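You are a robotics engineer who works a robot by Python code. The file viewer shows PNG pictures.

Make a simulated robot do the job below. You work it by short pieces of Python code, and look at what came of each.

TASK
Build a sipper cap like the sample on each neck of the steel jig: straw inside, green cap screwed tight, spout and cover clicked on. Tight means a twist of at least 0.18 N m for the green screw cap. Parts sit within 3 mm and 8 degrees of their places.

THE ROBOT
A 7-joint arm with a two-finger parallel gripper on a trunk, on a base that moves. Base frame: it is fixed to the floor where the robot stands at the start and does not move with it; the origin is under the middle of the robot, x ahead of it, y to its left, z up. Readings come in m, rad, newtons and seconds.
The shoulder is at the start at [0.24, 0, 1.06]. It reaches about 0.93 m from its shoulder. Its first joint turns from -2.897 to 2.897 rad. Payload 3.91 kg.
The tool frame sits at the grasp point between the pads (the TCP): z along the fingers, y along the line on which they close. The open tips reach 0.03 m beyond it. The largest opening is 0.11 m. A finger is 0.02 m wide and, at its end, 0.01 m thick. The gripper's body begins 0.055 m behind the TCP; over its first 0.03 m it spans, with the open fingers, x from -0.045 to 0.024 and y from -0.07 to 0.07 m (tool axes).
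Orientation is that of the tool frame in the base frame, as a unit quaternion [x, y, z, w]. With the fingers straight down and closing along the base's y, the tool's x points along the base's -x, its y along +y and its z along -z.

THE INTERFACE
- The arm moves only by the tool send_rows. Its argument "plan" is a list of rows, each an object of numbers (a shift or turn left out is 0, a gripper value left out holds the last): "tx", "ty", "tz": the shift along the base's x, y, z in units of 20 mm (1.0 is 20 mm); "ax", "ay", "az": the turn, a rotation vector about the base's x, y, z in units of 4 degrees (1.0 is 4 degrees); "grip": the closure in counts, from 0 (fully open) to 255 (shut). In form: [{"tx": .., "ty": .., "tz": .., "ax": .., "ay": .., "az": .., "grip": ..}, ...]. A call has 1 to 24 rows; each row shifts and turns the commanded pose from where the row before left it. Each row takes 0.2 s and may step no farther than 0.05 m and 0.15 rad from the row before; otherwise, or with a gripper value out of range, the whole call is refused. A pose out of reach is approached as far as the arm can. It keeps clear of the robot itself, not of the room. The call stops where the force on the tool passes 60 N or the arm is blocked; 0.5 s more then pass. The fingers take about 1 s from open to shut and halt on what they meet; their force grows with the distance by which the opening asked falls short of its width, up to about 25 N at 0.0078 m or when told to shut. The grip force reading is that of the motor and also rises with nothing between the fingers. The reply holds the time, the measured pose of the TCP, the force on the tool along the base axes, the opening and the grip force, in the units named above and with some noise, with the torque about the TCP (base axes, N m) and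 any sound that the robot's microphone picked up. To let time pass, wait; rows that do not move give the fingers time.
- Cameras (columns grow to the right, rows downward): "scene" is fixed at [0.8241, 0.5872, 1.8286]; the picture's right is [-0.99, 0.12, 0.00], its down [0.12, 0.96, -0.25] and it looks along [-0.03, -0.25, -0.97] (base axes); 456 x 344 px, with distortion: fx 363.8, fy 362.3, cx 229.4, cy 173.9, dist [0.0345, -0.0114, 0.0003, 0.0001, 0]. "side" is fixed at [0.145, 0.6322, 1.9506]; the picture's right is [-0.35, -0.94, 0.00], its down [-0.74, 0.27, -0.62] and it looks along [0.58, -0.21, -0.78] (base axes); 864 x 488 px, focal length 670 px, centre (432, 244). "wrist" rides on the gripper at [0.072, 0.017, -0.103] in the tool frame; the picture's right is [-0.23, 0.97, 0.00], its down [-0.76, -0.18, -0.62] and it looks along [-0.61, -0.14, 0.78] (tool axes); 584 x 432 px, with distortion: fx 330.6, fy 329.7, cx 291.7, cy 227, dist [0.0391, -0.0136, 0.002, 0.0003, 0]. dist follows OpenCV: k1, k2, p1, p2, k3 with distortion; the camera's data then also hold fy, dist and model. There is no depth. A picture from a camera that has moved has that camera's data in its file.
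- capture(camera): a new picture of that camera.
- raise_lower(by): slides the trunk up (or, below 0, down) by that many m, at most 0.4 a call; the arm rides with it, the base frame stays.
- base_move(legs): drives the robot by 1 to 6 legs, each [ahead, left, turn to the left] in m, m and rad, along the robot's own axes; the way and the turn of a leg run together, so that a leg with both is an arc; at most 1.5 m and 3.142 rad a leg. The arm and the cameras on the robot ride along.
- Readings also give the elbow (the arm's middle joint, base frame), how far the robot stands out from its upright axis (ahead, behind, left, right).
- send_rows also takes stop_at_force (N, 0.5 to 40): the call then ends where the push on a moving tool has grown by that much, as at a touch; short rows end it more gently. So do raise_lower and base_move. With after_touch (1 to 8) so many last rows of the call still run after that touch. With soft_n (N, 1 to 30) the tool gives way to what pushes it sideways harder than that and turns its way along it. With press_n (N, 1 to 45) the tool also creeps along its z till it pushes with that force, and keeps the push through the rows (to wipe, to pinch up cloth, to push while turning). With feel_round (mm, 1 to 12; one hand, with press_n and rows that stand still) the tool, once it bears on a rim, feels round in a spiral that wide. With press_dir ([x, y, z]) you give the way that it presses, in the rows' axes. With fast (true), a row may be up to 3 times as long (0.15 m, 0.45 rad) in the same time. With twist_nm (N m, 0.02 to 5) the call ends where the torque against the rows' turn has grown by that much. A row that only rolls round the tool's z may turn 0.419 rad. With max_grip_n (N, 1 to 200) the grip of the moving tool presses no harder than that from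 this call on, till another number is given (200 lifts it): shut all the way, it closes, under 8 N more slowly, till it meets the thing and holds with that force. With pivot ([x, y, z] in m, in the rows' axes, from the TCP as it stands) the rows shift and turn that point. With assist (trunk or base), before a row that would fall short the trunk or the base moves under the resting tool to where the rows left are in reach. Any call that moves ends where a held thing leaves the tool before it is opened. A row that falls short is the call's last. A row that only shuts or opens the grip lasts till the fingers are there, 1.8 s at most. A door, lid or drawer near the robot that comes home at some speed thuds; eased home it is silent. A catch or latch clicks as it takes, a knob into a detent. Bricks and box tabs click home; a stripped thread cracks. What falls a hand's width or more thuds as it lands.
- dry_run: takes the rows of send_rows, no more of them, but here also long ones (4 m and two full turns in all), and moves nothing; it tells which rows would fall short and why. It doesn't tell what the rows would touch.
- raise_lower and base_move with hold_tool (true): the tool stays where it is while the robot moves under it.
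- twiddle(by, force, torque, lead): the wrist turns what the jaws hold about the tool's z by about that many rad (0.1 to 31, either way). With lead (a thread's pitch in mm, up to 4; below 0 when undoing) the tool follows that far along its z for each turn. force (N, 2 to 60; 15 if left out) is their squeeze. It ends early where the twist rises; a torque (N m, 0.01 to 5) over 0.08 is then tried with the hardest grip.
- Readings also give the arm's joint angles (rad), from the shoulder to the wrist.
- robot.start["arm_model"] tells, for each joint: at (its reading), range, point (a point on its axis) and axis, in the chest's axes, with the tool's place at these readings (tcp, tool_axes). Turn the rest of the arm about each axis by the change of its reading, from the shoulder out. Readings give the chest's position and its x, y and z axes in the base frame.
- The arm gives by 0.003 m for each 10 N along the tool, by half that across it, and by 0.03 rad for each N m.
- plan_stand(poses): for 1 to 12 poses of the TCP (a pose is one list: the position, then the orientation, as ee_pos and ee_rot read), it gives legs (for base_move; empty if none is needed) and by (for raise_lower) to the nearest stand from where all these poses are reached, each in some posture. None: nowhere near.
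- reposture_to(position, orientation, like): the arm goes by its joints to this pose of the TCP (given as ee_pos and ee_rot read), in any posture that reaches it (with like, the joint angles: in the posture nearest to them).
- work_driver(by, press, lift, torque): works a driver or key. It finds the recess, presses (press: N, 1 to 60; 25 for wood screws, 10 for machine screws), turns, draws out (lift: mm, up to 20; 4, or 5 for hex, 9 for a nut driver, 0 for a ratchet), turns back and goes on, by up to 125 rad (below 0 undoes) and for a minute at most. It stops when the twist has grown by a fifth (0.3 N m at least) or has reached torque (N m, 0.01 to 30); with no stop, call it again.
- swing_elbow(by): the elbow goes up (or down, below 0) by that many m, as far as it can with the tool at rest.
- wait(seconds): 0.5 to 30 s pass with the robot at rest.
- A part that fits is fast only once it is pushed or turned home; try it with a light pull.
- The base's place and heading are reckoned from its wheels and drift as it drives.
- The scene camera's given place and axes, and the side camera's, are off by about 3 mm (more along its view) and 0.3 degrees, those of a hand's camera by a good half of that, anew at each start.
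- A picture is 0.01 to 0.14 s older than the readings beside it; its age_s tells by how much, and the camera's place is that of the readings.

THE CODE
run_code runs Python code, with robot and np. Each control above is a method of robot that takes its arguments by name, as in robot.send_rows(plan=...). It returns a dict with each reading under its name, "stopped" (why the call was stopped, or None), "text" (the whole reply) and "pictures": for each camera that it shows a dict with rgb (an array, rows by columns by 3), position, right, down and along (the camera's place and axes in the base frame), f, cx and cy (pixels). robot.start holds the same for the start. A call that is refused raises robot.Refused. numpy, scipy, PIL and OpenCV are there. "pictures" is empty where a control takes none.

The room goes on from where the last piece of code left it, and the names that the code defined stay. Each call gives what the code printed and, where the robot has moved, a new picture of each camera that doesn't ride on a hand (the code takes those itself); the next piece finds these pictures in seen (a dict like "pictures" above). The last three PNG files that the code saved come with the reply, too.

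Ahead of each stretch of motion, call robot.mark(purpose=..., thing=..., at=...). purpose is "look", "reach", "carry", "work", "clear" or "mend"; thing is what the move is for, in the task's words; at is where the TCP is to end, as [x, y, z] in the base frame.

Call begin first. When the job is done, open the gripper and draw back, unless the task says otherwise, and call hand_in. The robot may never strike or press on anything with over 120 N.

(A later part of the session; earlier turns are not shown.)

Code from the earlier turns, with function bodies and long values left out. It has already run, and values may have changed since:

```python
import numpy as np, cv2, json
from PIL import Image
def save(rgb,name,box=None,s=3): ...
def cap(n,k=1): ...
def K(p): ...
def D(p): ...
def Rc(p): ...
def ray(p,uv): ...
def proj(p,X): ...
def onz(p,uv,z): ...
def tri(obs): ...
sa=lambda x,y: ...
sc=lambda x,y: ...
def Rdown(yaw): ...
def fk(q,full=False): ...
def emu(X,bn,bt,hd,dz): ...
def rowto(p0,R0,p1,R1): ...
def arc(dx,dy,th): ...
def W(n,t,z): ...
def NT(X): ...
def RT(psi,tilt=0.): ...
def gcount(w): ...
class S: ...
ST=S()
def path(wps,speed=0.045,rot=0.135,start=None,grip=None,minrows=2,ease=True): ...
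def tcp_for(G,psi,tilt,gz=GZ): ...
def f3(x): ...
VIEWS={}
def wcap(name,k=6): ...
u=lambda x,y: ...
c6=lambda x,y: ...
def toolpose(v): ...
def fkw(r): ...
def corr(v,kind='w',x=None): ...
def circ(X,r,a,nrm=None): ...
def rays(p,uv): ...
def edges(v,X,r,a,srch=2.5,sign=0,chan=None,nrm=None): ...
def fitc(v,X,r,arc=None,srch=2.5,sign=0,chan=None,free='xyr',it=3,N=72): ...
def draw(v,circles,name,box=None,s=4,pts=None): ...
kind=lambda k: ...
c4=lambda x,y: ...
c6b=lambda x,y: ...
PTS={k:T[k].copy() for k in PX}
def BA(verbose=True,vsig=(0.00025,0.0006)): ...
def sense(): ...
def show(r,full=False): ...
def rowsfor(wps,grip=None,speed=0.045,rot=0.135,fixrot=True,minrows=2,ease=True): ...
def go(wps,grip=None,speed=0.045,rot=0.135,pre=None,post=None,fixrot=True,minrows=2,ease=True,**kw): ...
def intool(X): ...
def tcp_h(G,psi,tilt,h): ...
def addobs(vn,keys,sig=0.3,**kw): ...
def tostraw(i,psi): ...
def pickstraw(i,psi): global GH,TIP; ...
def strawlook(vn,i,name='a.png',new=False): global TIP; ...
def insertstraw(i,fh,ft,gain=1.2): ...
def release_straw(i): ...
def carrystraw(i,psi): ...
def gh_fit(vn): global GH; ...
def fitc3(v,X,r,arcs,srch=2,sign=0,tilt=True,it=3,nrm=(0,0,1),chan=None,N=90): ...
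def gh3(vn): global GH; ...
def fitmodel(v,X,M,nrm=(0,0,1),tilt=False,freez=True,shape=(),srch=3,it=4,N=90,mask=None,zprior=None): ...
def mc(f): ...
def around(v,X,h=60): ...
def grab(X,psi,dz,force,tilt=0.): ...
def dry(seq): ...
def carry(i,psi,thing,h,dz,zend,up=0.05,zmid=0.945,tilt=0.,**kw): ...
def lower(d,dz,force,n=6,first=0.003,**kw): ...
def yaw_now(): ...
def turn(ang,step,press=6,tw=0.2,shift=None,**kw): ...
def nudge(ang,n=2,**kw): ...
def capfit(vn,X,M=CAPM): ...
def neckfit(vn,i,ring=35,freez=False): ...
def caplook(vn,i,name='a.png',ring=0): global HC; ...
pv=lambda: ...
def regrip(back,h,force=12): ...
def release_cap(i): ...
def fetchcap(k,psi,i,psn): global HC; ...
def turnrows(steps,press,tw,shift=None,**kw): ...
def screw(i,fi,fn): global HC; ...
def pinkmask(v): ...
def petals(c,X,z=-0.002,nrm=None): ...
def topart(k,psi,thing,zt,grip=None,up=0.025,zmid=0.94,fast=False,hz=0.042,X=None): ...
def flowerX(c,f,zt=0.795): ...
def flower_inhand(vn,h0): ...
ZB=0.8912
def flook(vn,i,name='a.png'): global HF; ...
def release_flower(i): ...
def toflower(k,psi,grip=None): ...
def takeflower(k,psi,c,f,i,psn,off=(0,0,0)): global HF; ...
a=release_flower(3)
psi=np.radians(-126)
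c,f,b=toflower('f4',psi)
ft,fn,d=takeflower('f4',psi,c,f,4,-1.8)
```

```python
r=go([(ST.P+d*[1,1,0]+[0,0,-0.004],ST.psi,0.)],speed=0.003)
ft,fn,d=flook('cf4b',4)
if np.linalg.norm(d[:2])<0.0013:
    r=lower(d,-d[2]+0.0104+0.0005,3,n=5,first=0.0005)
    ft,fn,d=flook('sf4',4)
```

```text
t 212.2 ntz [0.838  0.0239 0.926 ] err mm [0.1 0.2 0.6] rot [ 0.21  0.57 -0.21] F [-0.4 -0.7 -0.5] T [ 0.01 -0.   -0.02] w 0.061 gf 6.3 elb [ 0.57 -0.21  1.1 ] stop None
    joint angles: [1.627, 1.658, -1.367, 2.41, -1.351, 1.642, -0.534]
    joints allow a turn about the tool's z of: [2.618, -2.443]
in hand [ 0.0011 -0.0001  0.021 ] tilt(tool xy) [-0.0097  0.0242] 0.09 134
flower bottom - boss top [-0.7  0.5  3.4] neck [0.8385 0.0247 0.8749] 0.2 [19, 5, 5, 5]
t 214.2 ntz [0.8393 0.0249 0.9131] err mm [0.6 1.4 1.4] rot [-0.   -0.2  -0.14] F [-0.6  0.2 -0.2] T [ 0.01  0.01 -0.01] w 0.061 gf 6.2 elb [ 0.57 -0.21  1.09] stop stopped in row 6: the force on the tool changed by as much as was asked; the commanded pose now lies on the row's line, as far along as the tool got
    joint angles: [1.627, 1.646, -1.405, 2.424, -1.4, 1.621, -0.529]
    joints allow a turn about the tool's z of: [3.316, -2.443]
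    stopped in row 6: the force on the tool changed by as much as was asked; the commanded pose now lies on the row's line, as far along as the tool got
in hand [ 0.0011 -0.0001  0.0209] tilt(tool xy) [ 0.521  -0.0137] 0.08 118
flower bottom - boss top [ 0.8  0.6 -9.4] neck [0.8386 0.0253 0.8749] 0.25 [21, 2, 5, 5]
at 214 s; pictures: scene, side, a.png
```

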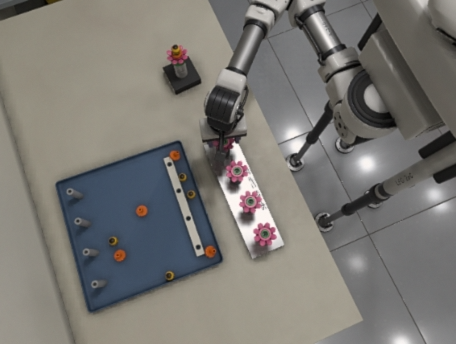

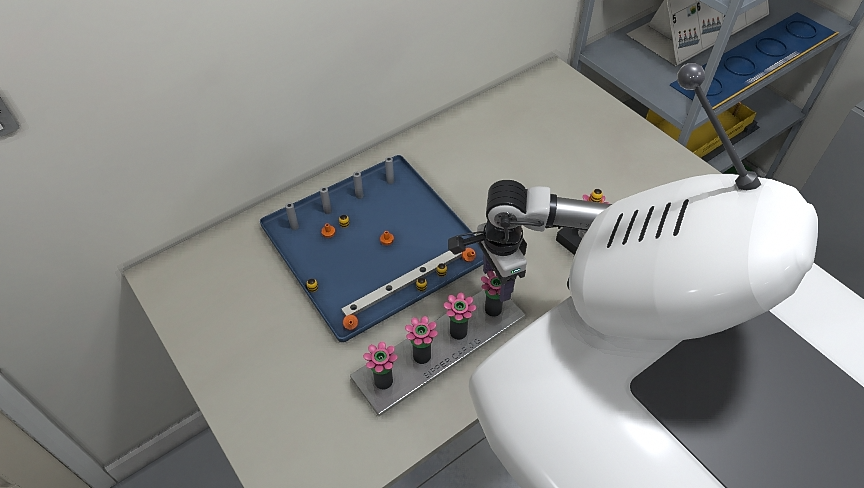

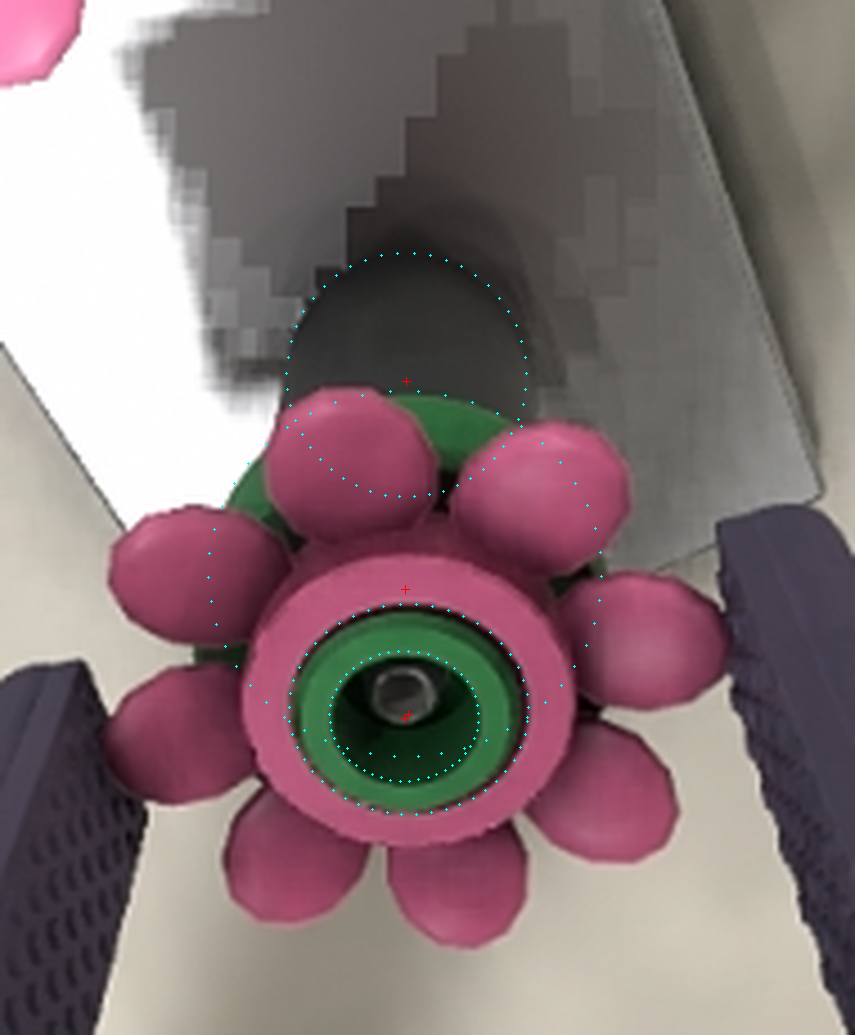

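```python
def gallery(k,X,name,minpx=250,maxn=12,s=300):
    out=[]
    for vn,v in VIEWS.items():
        c=corr(v);Xc=Rc(c)@(X-c['position'])
        if Xc[2]<0.05: continue
        q=proj(c,X)[0]
        if not(0<q[0]<584 and 0<q[1]<300): continue
        h=int(0.026*330/Xc[2]*1.15);box=(int(q[0])-h,int(q[1])-h,int(q[0])+h,int(q[1])+h)
        im=np.array(Image.fromarray(np.clip(v['rgb'],0,255).astype(np.uint8)).crop(box)).astype(int)
        m=((im[...,0]-im[...,2]>50)&(im[...,1]>im[...,2])).sum()
        if m>minpx: out.append((m,vn,im.astype(np.uint8)))
    out.sort(key=lambda x:-x[0]);print(k,[(o[1],int(o[0])) for o in out]);ims=[]
    for m,vn,im in out[:maxn]:
        im=cv2.resize(im,(s,s),interpolation=cv2.INTER_CUBIC);cv2.putText(im,vn,(4,18),0,0.6,(255,255,255),2);ims.append(im)
    while len(ims)%4: ims.append(np.zeros((s,s,3),np.uint8))
    return np.vstack([np.hstack(ims[i:i+4]) for i in range(0,len(ims),4)])
Image.fromarray(gallery('o4',PTS['o4']+W(0.004,0.007,-0.014),'',s=380,maxn=8)).save('a.png')
Image.fromarray(gallery('o3',PTS['o3']+W(0.008,0,-0.014),'',s=380,maxn=8)).save('b.png')
Image.fromarray(np.vstack([gallery('o2',PTS['o2']-[0,0,0.014],'',s=380,maxn=4),gallery('o1',PTS['o1']-[0,0,0.014],'',s=380,maxn=4)])).save('c.png')
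```

```text
o4 [('gg4', 8626), ('hg4', 4518), ('sf4', 2665), ('cf4b', 2462), ('cf4', 2271), ('rg4', 2257), ('is4', 2240), ('rs4', 2220), ('tg4b', 1734), ('cs4', 1648), ('sg3', 1636), ('cs4b', 1626), ('cg3', 1450), ('is3b', 1145), ('rs3', 1144), ('is3', 1009), ('cs3', 863), ('is2', 564), ('rs2', 563), ('cs2', 560), ('v6', 371), ('v5', 364), ('v0', 302)]
o3 [('v8', 3274), ('v7', 3262), ('tg2', 2345), ('sg1', 1438), ('hf2', 1329), ('cg1', 1290), ('rg2', 1280), ('rg3', 1216), ('tg3', 1115), ('hf1', 942), ('cg2', 416), ('v0', 288)]
o2 [('cf4', 2271), ('is4', 2240), ('rs4', 2220), ('hf2', 1874), ('hg4', 1267), ('v1', 649), ('gf2', 345)]
o1 [('v3', 4814), ('v4', 4749), ('hg1', 1638), ('v1', 486)]
at 214 s; pictures: a.png, b.png, c.png
```

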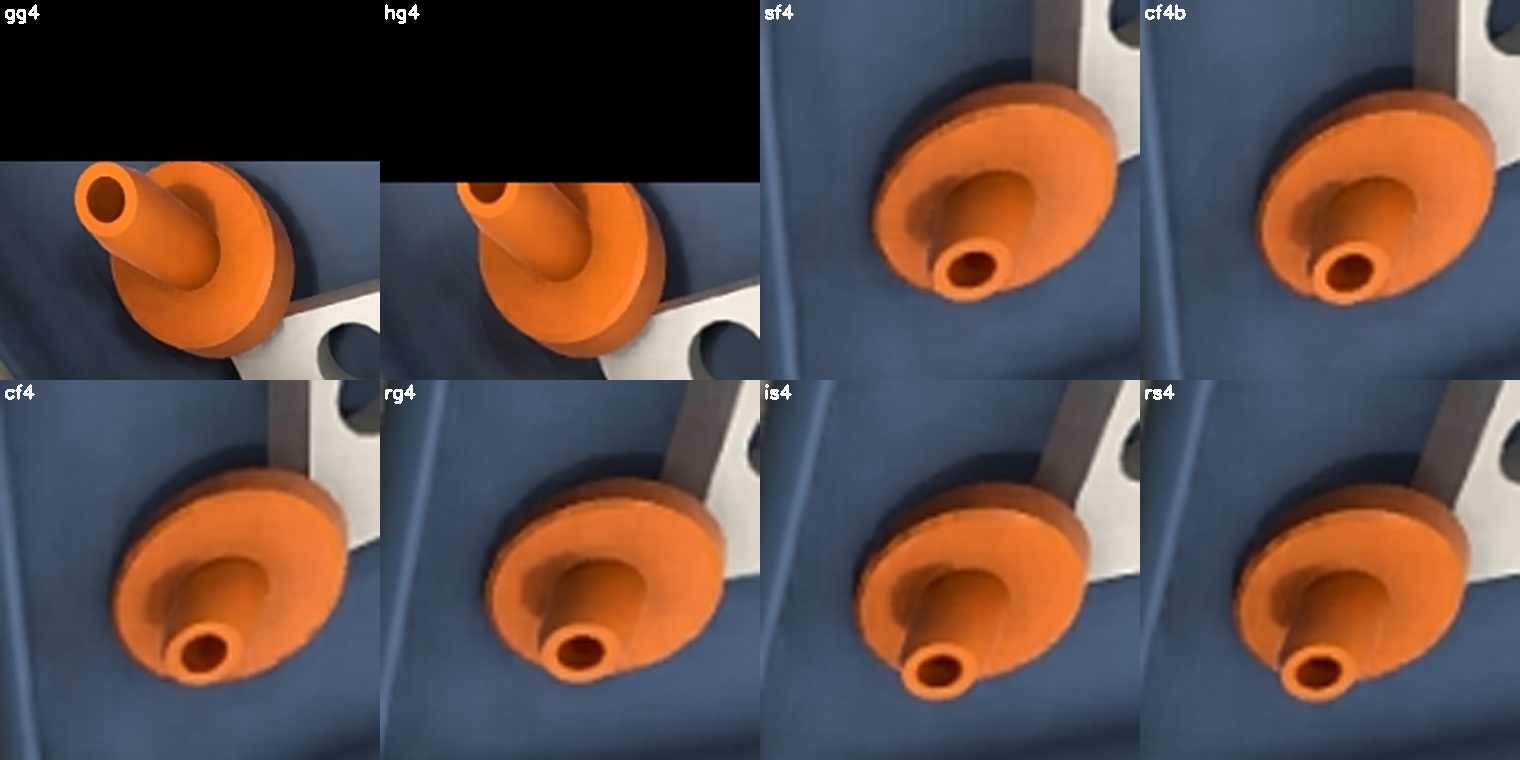

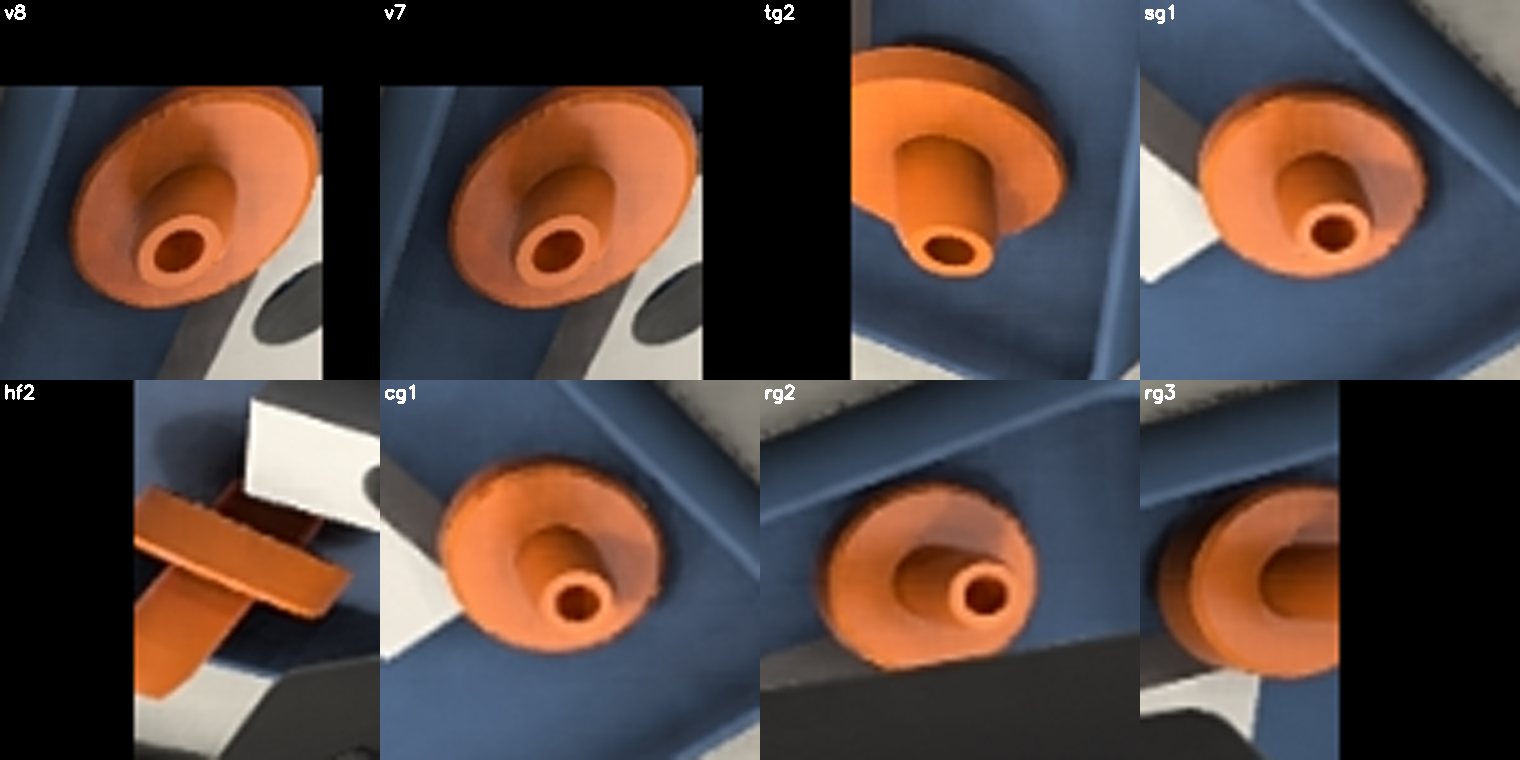

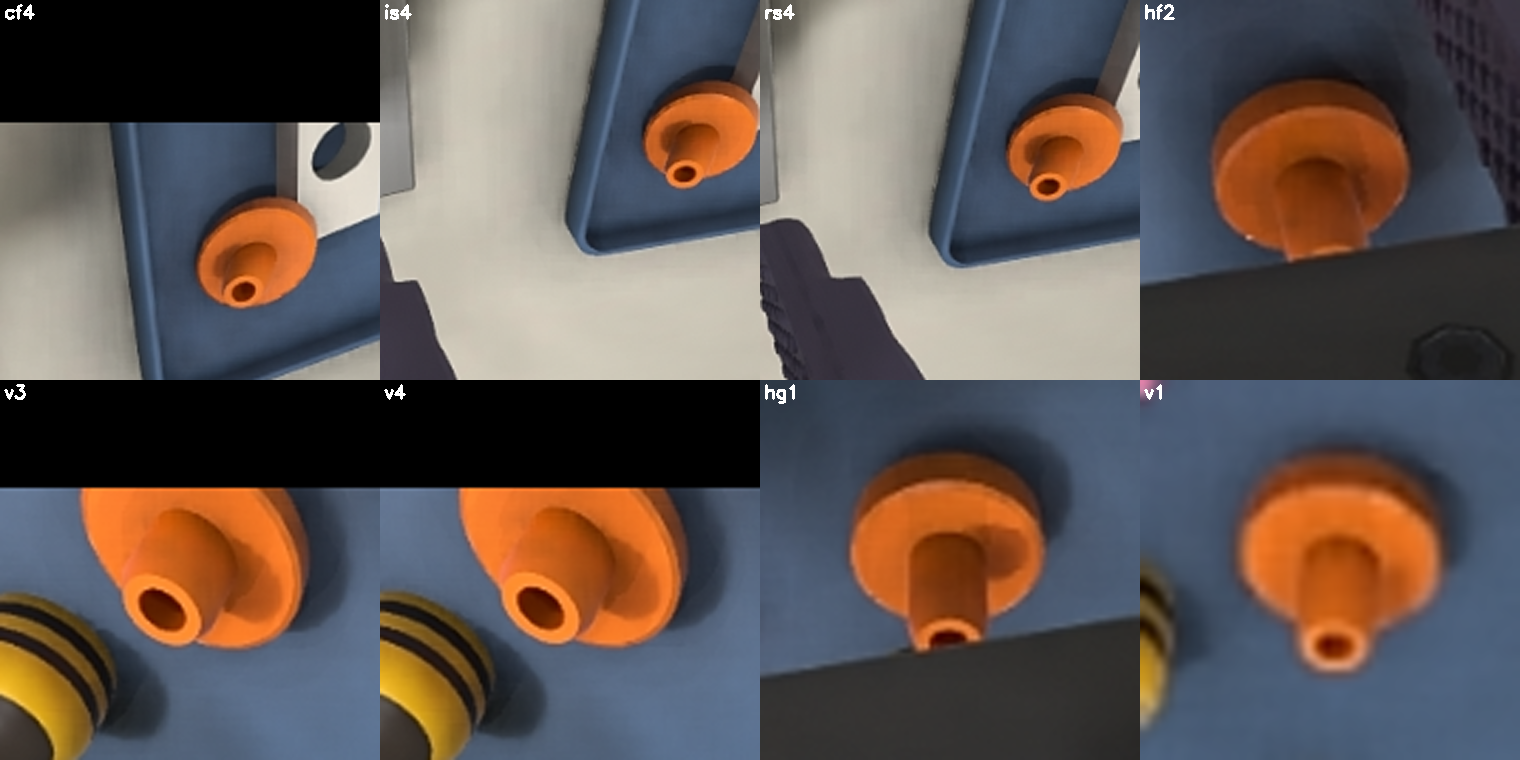

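```python
SPM=[dict(dz=0,r=0.0028,arcs=[(0,180)],sign=1),dict(dz=0,r=0.0047,arcs=[(0,70)],sign=-1),dict(dz=-0.018,r=0.006,arcs=[(0,50)],sign=1),dict(dz=-0.018,r=0.015,arcs=[(0,60)],sign=-1),dict(dz=-0.0185,r=0.0152,arcs=[(115,22),(-115,22)],chan=[1,0,-1],sign=-1),dict(dz=-0.024,r=0.0152,arcs=[(0,65)],chan=[1,0,-1],sign=-1)]
def nozzle_px(vn,X,h=14):
    c=corr(VIEWS[vn]);return c,proj(c,X)[0]
ims=[]
for vn,k in(('v1','o2'),('v1','o1'),('hg1','o1')):
    c=corr(VIEWS[vn]);f=fitmodel(c,PTS[k],SPM,freez=False,srch=2.5,shape=[([0],'r'),([1],'r'),([2,3],'dz'),([4,5],'r'),([5],'dz')]);print(vn,k,NT(f['X']),f['shape'],round(f['rms'],2),f['ns'])
    h=int(0.03*330/np.linalg.norm(c['position']-f['X']));ims.append(cv2.resize(draw(c,mc(f),None,[int(x) for x in around(c,f['X']-[0,0,.015],h)],500/(2*h)),(500,500)))
# nozzle tips of the leaning spouts by hand, from the gallery crops
def gpx(vn,X,x,y,s=380):
    c=corr(VIEWS[vn]);Xc=Rc(c)@(X-c['position']);q=proj(c,X)[0];h=int(0.026*330/Xc[2]*1.15)
    return (int(q[0])-h+(x+.5)*2*h/s-.5,int(q[1])-h+(y+.5)*2*h/s-.5)
X4=PTS['o4']+W(0.004,0.007,-0.014);X3=PTS['o3']+W(0.008,0,-0.014)
tip4=[('gg4',106,200),('sf4',971-760,269),('cf4',204,653-380),('rg4',581-380,652-380),('is4',940-760,671-380)]
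tip3=[('v8',180,251),('tg2',950-760,250),('sg1',1332-1140,232),('cg1',577-380,603-380),('rg2',986-760,595-380)]
TIPS={}
for k,Xr,tp in(('o4',X4,tip4),('o3',X3,tip3)):
    X,e=tri([(corr(VIEWS[vn]),gpx(vn,Xr,x,y)) for vn,x,y in tp]);TIPS[k]=X;print(k,NT(X),np.round(np.array(e)*1000,1))
Image.fromarray(np.hstack(ims)).save('a.png')
```

```text
v1 o2 [1.1239 0.0952 0.8153] [ 0.0027  0.005  -0.0185  0.0147 -0.0265] 0.09 [90, 35, 25, 30, 22, 28]
v1 o1 [1.22   0.1897 0.8153] [ 0.0026  0.0053 -0.0191  0.0146 -0.0269] 0.1 [90, 35, 25, 30, 22, 28]
hg1 o1 [1.218  0.1899 0.8153] [ 0.0028  0.0048 -0.0194  0.0148 -0.0266] 0.1 [51, 34, 1, 30, 22, 32]
o4 [ 0.9674 -0.0226  0.8123] [0.5 0.7 0.7 0.9 1.7]
o3 [0.9739 0.2813 0.8145] [0.5 0.6 0.7 0.1 0.4]
at 214 s; pictures: a.png
```

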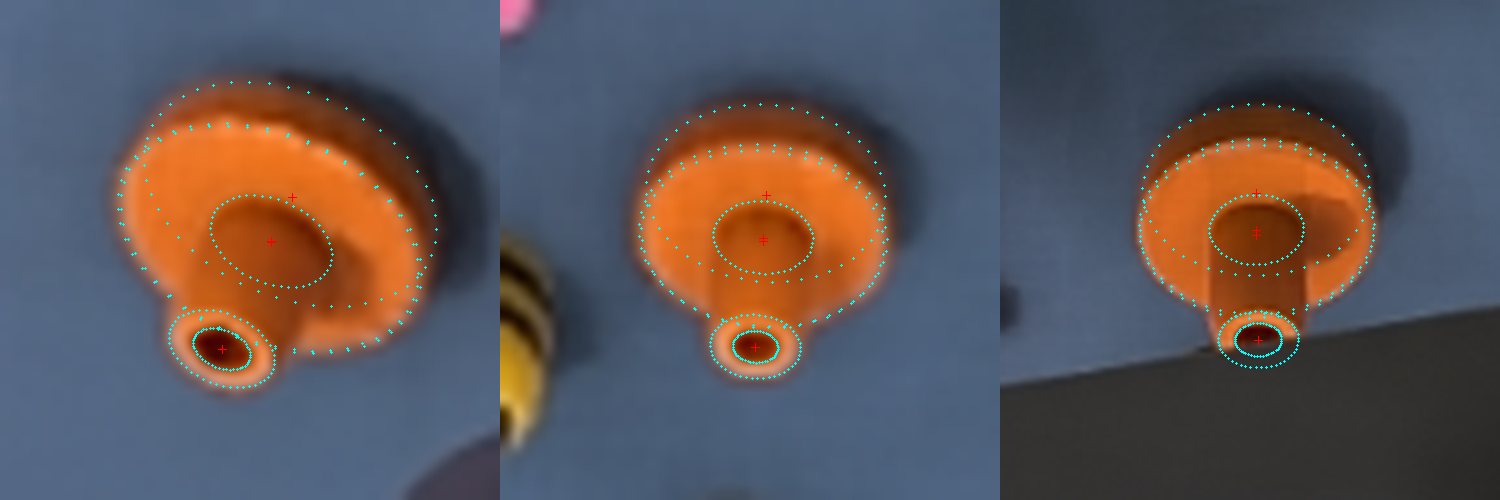

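```python
a=release_flower(4)
psi=-1.8
def topart(k,psi,thing,zt,grip=None,up=0.025,zmid=0.94,fast=False,hz=0.042,X=None,tilt=0.,gat=4):
    X=PTS[k] if X is None else X;P0=ST.P.copy();ax=-RT(psi,tilt).apply([0,0,1]);hov=X+ax*hz
    robot.mark(purpose='reach',thing=thing,at=f3(X+ax*zt))
    mid=P0*0.6+hov*0.4;mid[2]=max(zmid,P0[2]+up)
    dps=psi-ST.psi;pre=hov+ax*0.03+(P0-hov)*[0.06,0.06,0]
    kw=dict(fast=True) if fast else {}
    rows=rowsfor([(P0+[0,0,up],ST.psi,ST.tilt),(mid,ST.psi+dps*0.5,ST.tilt*0.5+tilt*0.5),(pre,ST.psi+dps*0.97,tilt),(hov,psi,tilt)],rot=0.28 if fast else 0.135)
    if grip: rows[min(gat,len(rows)-1)]['grip']=gcount(grip)
    r=robot.send_rows(plan=rows,**kw);ST.p=hov;ST.psi=psi;ST.tilt=tilt;show(r);return r
r=topart('o2',psi,'spout',0.013,grip=0.032,up=0.022,zmid=0.94,hz=0.042)
v=wcap('ho2',10);c=corr(v)
SPM=[dict(dz=0,r=0.0027,arcs=[(0,180)],sign=1),dict(dz=0,r=0.0049,arcs=[(0,70)],sign=-1),dict(dz=-0.019,r=0.006,arcs=[(0,50)],sign=1),dict(dz=-0.019,r=0.0145,arcs=[(0,60)],sign=-1),dict(dz=-0.0195,r=0.015,arcs=[(120,30),(-120,30)],chan=[1,0,-1],sign=-1),dict(dz=-0.026,r=0.015,arcs=[(0,65)],chan=[1,0,-1],sign=-1)]
c,f=capfit('ho2',PTS['o2'],SPM);print(NT(f['X']),f['rms'],f['inl'])
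b=draw(c,mc(f),None,(250,100,330,190),10);b0=draw(c,[],None,(250,100,330,190),10)
Image.fromarray(np.hstack([b0,b])).save('a.png');Image.fromarray(a).save('b.png')
```

```text
t 214.8 ntz [0.8392 0.0248 0.9131] err mm [0.5 1.4 1.4] rot [ 0.01 -0.2  -0.14] F [ 0.3 -0.6 -0.3] T [-0.   -0.01 -0.02] w 0.0761 gf 0.0 elb [ 0.57 -0.21  1.09] stop None
    mean force: [-0.23, -0.05, -0.2]
    joint angles: [1.627, 1.644, -1.405, 2.424, -1.4, 1.621, -0.529]
    joints allow a turn about the tool's z of: [3.316, -2.443]
flower done [0.8395 0.026  0.8923] 0.08 [0.3067 0.6835]
t 217.0 ntz [1.1229 0.0975 0.857 ] err mm [ 0.4  0.8 -0.3] rot [-0.14  0.11  0.12] F [-0.2  0.5  0.5] T [-0.01 -0.03 -0.01] w 0.0552 gf 0.0 elb [ 0.82 -0.09  1.07] stop None
    joint angles: [0.84, 1.618, -1.616, 1.499, -1.522, 1.532, -0.684]
    joints allow a turn about the tool's z of: [3.665, -2.269]
[1.1213 0.0977 0.8174] 0.20293730718026912 157
at 218 s; pictures: scene, side, a.png, b.png
```

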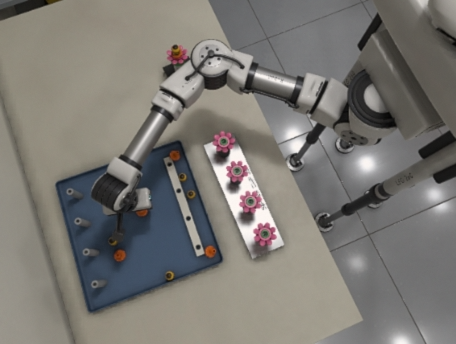

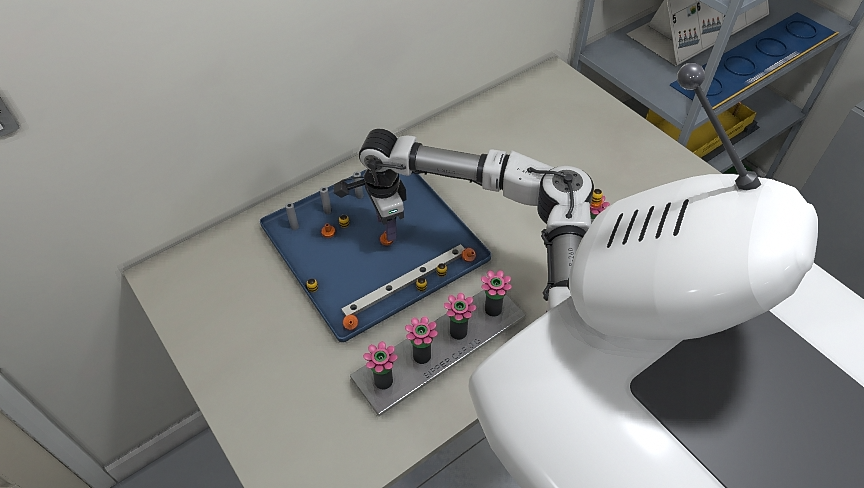

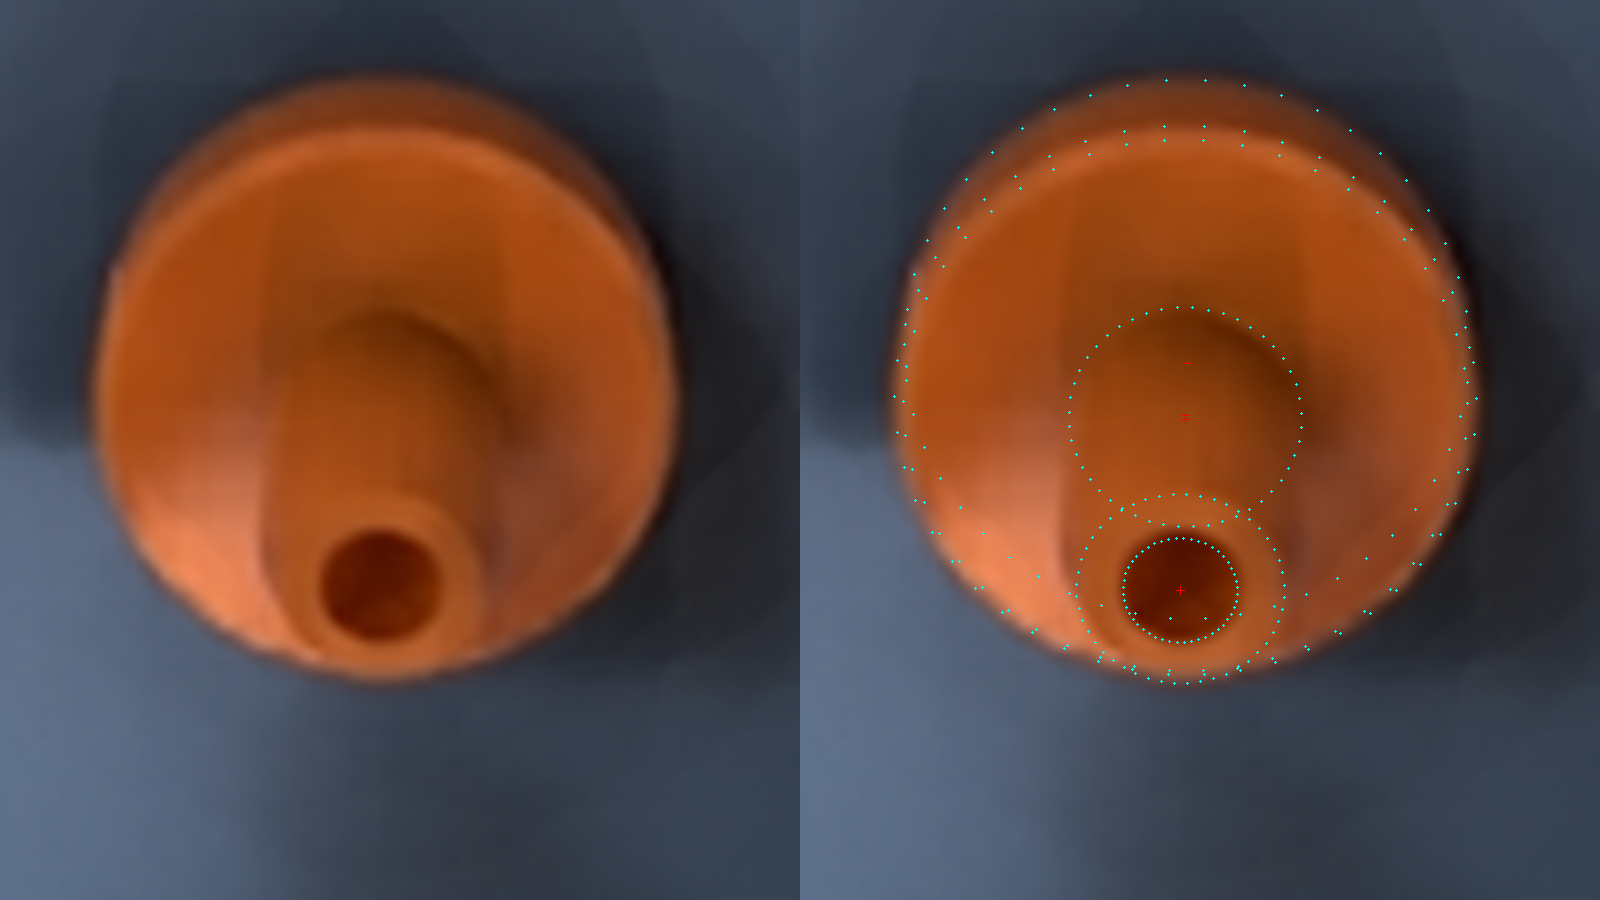

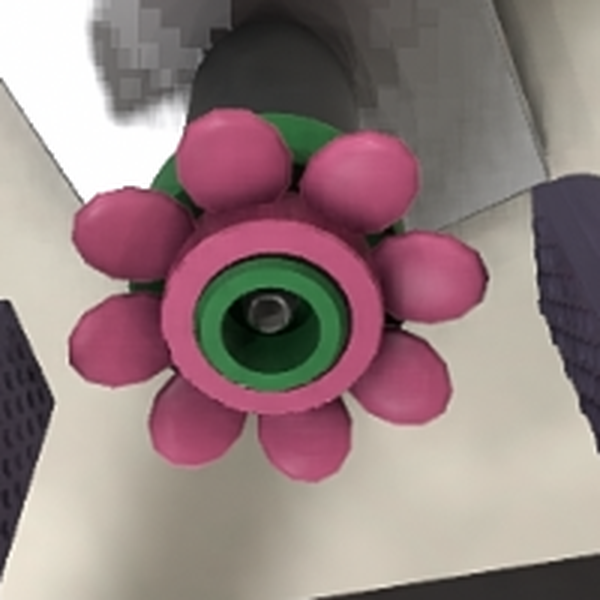

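```python
sense();v=wcap('ho2',10);c=corr(v)
SPM=[dict(dz=0,r=0.0029,arcs=[(0,180)],sign=1),dict(dz=-0.0192,r=0.015,arcs=[(0,60)],sign=-1),dict(dz=-0.0192,r=0.015,arcs=[(120,32),(-120,32)],chan=[1,0,-0.5],sign=-1),dict(dz=-0.0265,r=0.015,arcs=[(0,65)],chan=[1,0,-0.5],sign=-1)]
for vn,k in(('v1','o2'),('hg1','o1'),('ho2','o2')):
    cc=corr(VIEWS[vn]);f=fitmodel(cc,PTS[k] if vn!='ho2' else W(1.1213,0.0977,0.817),SPM,freez=True,srch=2.5,shape=[([0],'r'),([1,2],'dz'),([3],'dz')]);print(vn,k,NT(f['X']),f['shape'],round(f['rms'],2),f['ns'])
print(NT(ST.P))
draw(c,mc(f),'a.png',(210,80,370,230),6)
```

```text
v1 o2 [1.1232 0.0963 0.8167] [ 0.0027 -0.0189 -0.0258] 0.07 [90, 30, 32, 32]
hg1 o1 [1.2176 0.1919 0.8174] [ 0.0028 -0.019  -0.0258] 0.09 [50, 30, 32, 32]
ho2 o2 [1.121  0.0974 0.8166] [ 0.0029 -0.0189 -0.0258] 0.07 [90, 26, 32, 32]
[1.1225 0.096  0.8567]
at 218 s; pictures: a.png
```

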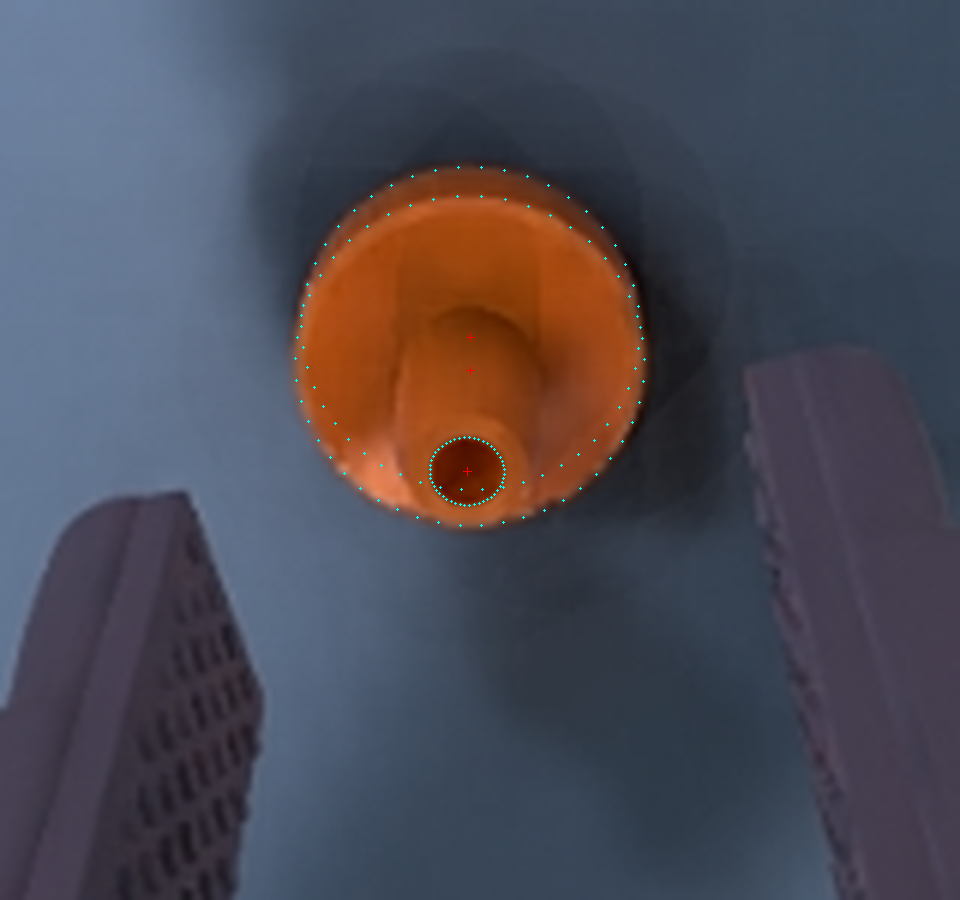

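```python
SPM=[dict(dz=0,r=0.0029,arcs=[(0,180)],sign=1),dict(dz=-0.0189,r=0.015,arcs=[(0,60)],sign=-1),dict(dz=-0.0189,r=0.015,arcs=[(120,32),(-120,32)],chan=[1,0,-0.5],sign=-1),dict(dz=-0.0258,r=0.015,arcs=[(0,65)],chan=[1,0,-0.5],sign=-1)]
SPH=[dict(dz=0,r=0.0029,arcs=[(0,180)],sign=1),dict(dz=-0.0189,r=0.015,arcs=[(0,35)],sign=-1),dict(dz=-0.0258,r=0.015,arcs=[(0,45)],chan=[1,0,-0.5],sign=-1)]
r=grab(f['X'],psi,0.0143,22)
v=wcap('go2',10);c=corr(v)
draw(c,[(ST.P+ST.Ra.apply([0,0,0.0143+d]),rr) for d,rr in((0,0.0029),(0.0189,0.015),(0.0258,0.015))],'a.png',(240,110,350,230),8)
```

```text
t 220.3 ntz [1.1207 0.0989 0.8302] err mm [-0.3  1.5 -0.7] rot [ 0.1  -0.11  0.17] F [-0.   0.2  0.1] T [ 0.02  0.03 -0.02] w 0.0285 gf 18.7 elb [ 0.82 -0.1   1.06] stop None
    mean force: [-0.01, 0.19, 0.1]
    joint angles: [0.845, 1.585, -1.648, 1.511, -1.553, 1.492, -0.675]
    joints allow a turn about the tool's z of: [3.665, -2.269]
at 220 s; pictures: scene, side, a.png
```

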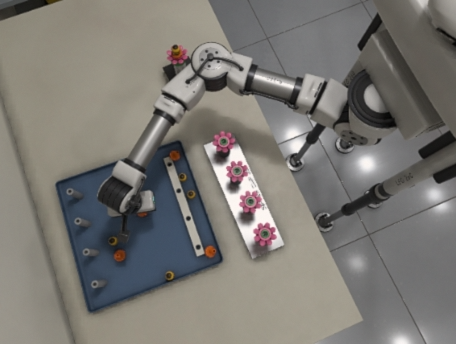

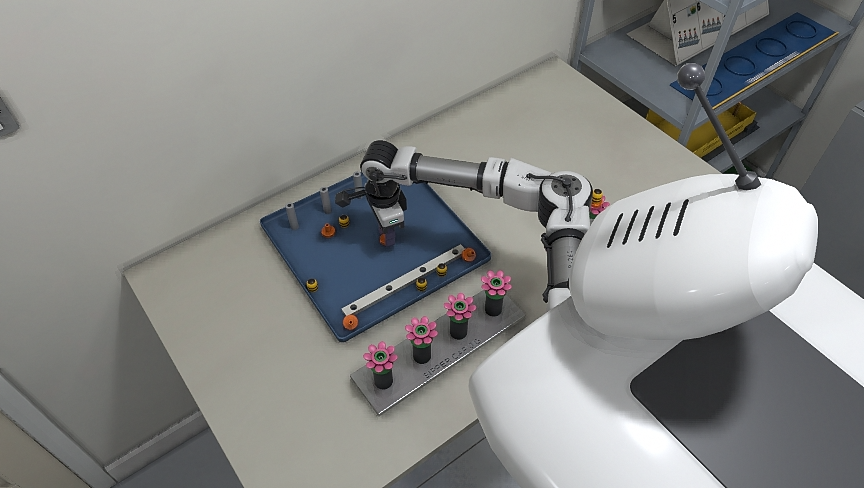

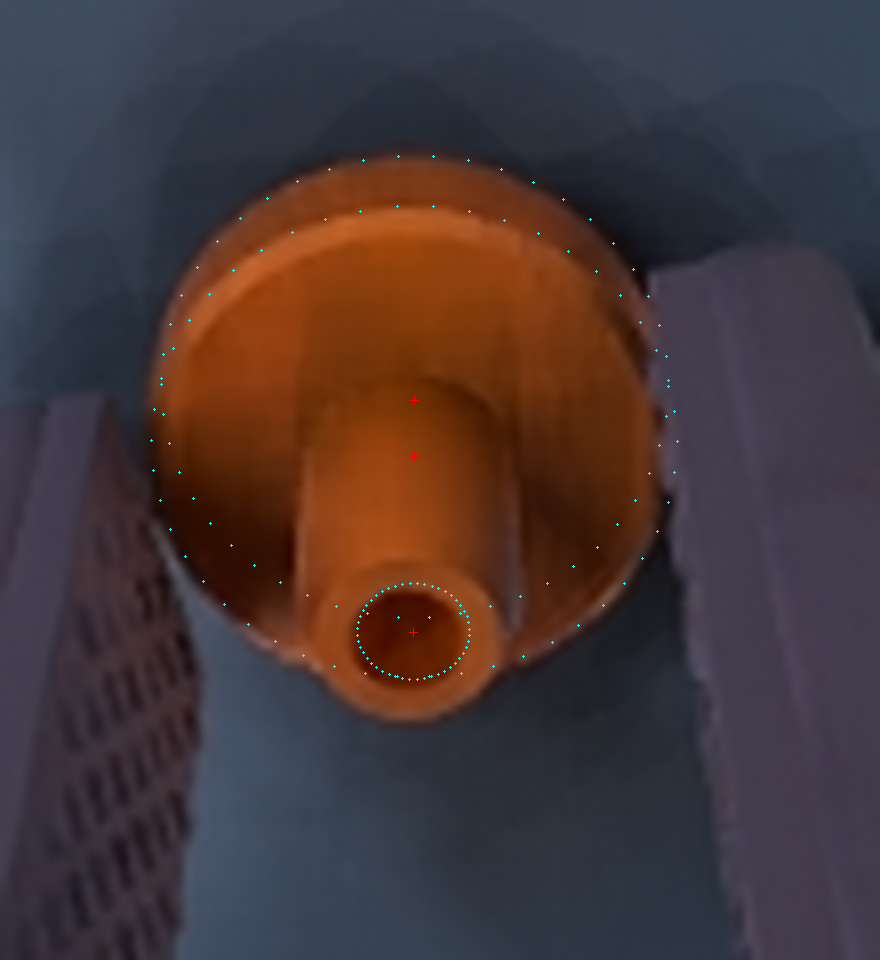

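```python
c,fi=capfit('go2',ST.P+ST.Ra.apply([0,0,0.0135]),SPM[:2]+SPM[3:]);print(intool(fi['X']),fi['rms'],fi['inl'])
robot.mark(purpose='mend',thing='spout',at=f3(ST.P+[0,0,0.003]))
r=robot.send_rows(plan=[{'grip':gcount(0.035)},{'tz':0.16},{'tz':0},{'grip':255}],max_grip_n=22);ST.p=ST.P+[0,0,0.0032];show(r)
v=wcap('go2',10)
def spout_inhand(vn,h0,n0=None):
    c=corr(VIEWS[vn]);best=None;n0=-ST.Ra.apply([0,0,1]) if n0 is None else n0
    for dx in([0,0,0],[.0015,0,0],[-.0015,0,0],[0.003,0,0],[-.003,0,0]):
        f=fitmodel(c,ST.P+ST.Ra.apply(np.array(h0)+dx),SPH,nrm=n0,srch=3,tilt=True)
        if f and(best is None or f['inl']>best['inl']): best=f
    f=best;f0=fitmodel(c,f['X'],SPH,nrm=n0,srch=2)
    print('in hand',intool(f['X']),'tilt',np.degrees(ST.Ra.inv().apply(f['nrm']))[:2],round(f['rms'],2),f['inl'],f['ns'],'| no tilt',intool(f0['X']),round(f0['rms'],2),f0['inl']);return c,f,f0
c,fi,f0=spout_inhand('go2',[0,0,0.0165])
draw(c,mc(fi),'a.png',(240,110,350,230),8)
```

```text
[ 0.0008 -0.0001  0.0123] 0.08088564937979995 146
t 222.8 ntz [1.12   0.0976 0.8332] err mm [-0.6 -1.3 -0.2] rot [-0.05 -0.19  0.11] F [ 0.2  0.5 -0.6] T [-0.01 -0.01 -0.02] w 0.0107 gf 18.0 elb [ 0.81 -0.1   1.06] stop None
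    mean force: [-0.33, 0.02, 0.17]
    joint angles: [0.848, 1.588, -1.644, 1.515, -1.552, 1.496, -0.675]
    joints allow a turn about the tool's z of: [3.665, -2.269]
in hand [-0.0005 -0.0007  0.0186] tilt [-0.5799 -0.5872] 0.11 77 [46, 17, 22] | no tilt [ 0.0001 -0.0005  0.0174] 0.18 78
at 223 s; pictures: scene, side, a.png
```

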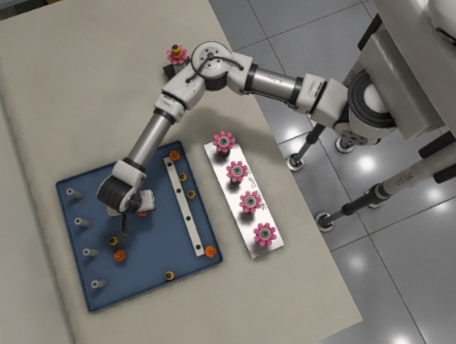

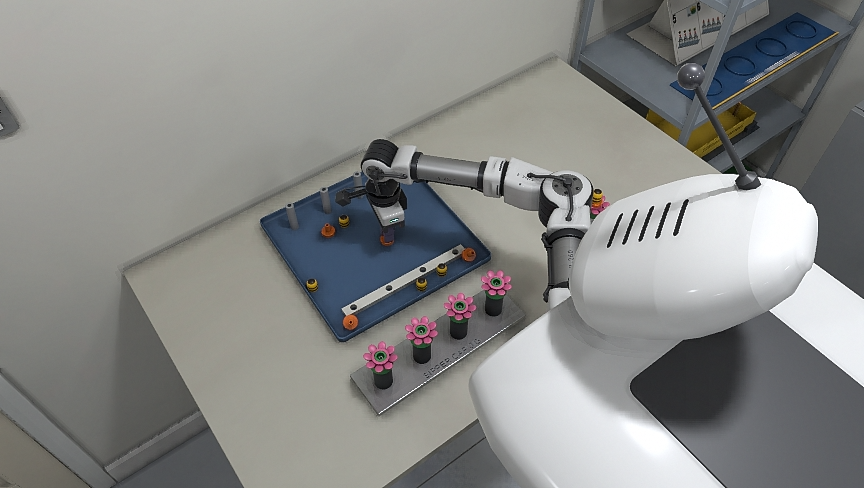

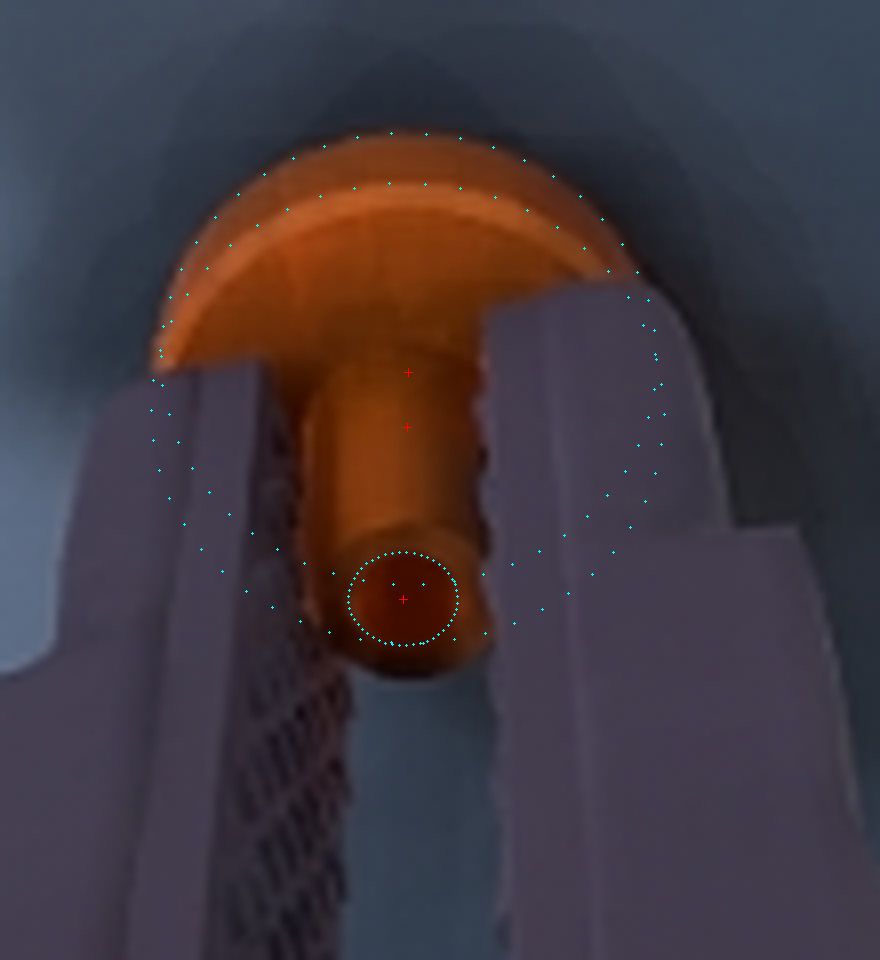

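```python
SPH=[dict(dz=0,r=0.0029,arcs=[(0,180)],chan=[1,1,0],sign=1),dict(dz=-0.0189,r=0.015,arcs=[(0,38),(-55,15)],sign=-1),dict(dz=-0.0258,r=0.015,arcs=[(0,48),(-60,12)],chan=[1,0,-0.5],sign=-1)]
c,fi,f0=spout_inhand('go2',[0,0,0.016])
HS=np.array([0.0005,-0.0001,0.0162]);LP=0.0325
r=carry(3,psi,'spout',HS+[0,0,LP],0.0162+0.006,0.935,up=0.06,zmid=0.965)
v=wcap('co3',10);c,fi,f0=spout_inhand('co3',HS)
def stackfit(vn,i):
    c=corr(VIEWS[vn]);nk=PTS['neck%d'%i];ta=np.degrees(np.arccos(0.0175/np.linalg.norm((c['position']-nk)[:2])))
    M=[dict(dz=-0.0805,r=0.0175,arcs=[(0,72)],sign=1)]+[dict(dz=z,r=0.0175,arcs=[(ta,1),(-ta,1)],sign=1) for z in(-0.07,-0.058)]
    M.append(dict(dz=ZB-nk[2]-0.028,r=0.0216,arcs=[(0,65)],chan=[-0.5,1,-0.5],sign=-1))
    mask=~cv2.dilate(pinkmask(c).astype(np.uint8),np.ones((5,5),np.uint8)).astype(bool)
    return c,fitmodel(c,nk,M,freez=False,srch=4,mask=mask,N=160)
c,fn=stackfit('co3',3);c,fn0=neckfit('co3',3,0);print(NT(fn['X']),fn['rms'],fn['ns'],NT(fn0['X']),fn0['rms'])
print('plug - bore',np.round(NT(fi['X']-fi['nrm']*LP-np.r_[fn['X'][:2],ZB])*1000,1),np.round(NT(f0['X']-f0['nrm']*LP-np.r_[fn['X'][:2],ZB])*1000,1))
draw(c,mc(fi)+[mc(fn)[0],mc(fn)[3]],'a.png',(210,30,380,230),6)
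```

```text
in hand [-0.0004 -0.0007  0.0184] tilt [-0.3185 -0.8756] 0.09 87 [44, 21, 28] | no tilt [ 0.0003 -0.0004  0.0171] 0.16 76
t 225.2 ntz [0.837  0.1121 0.9456] err mm [-1.4 -2.  -0.1] rot [-0.1  -0.16  0.24] F [0.5 0.4 0. ] T [ 0.    0.   -0.05] w 0.0107 gf 18.0 elb [ 0.64 -0.19  1.13] stop None
    joint angles: [1.395, 1.728, -1.302, 2.473, -1.267, 1.609, -0.236]
    joints allow a turn about the tool's z of: [1.745, -2.793]
in hand [ 0.0006 -0.0002  0.0162] tilt [0.0948 0.0122] 0.11 90 [65, 9, 28] | no tilt [ 0.0006 -0.0002  0.0163] 0.09 89
[0.837  0.1146 0.8749] 0.20616181148539736 [54, 0, 0, 11] [0.8372 0.1146 0.8749] 0.21756875836147066
plug - bore [ 0.  -1.9  5.7] [ 0.  -1.9  5.6]
at 225 s; pictures: scene, side, a.png
```

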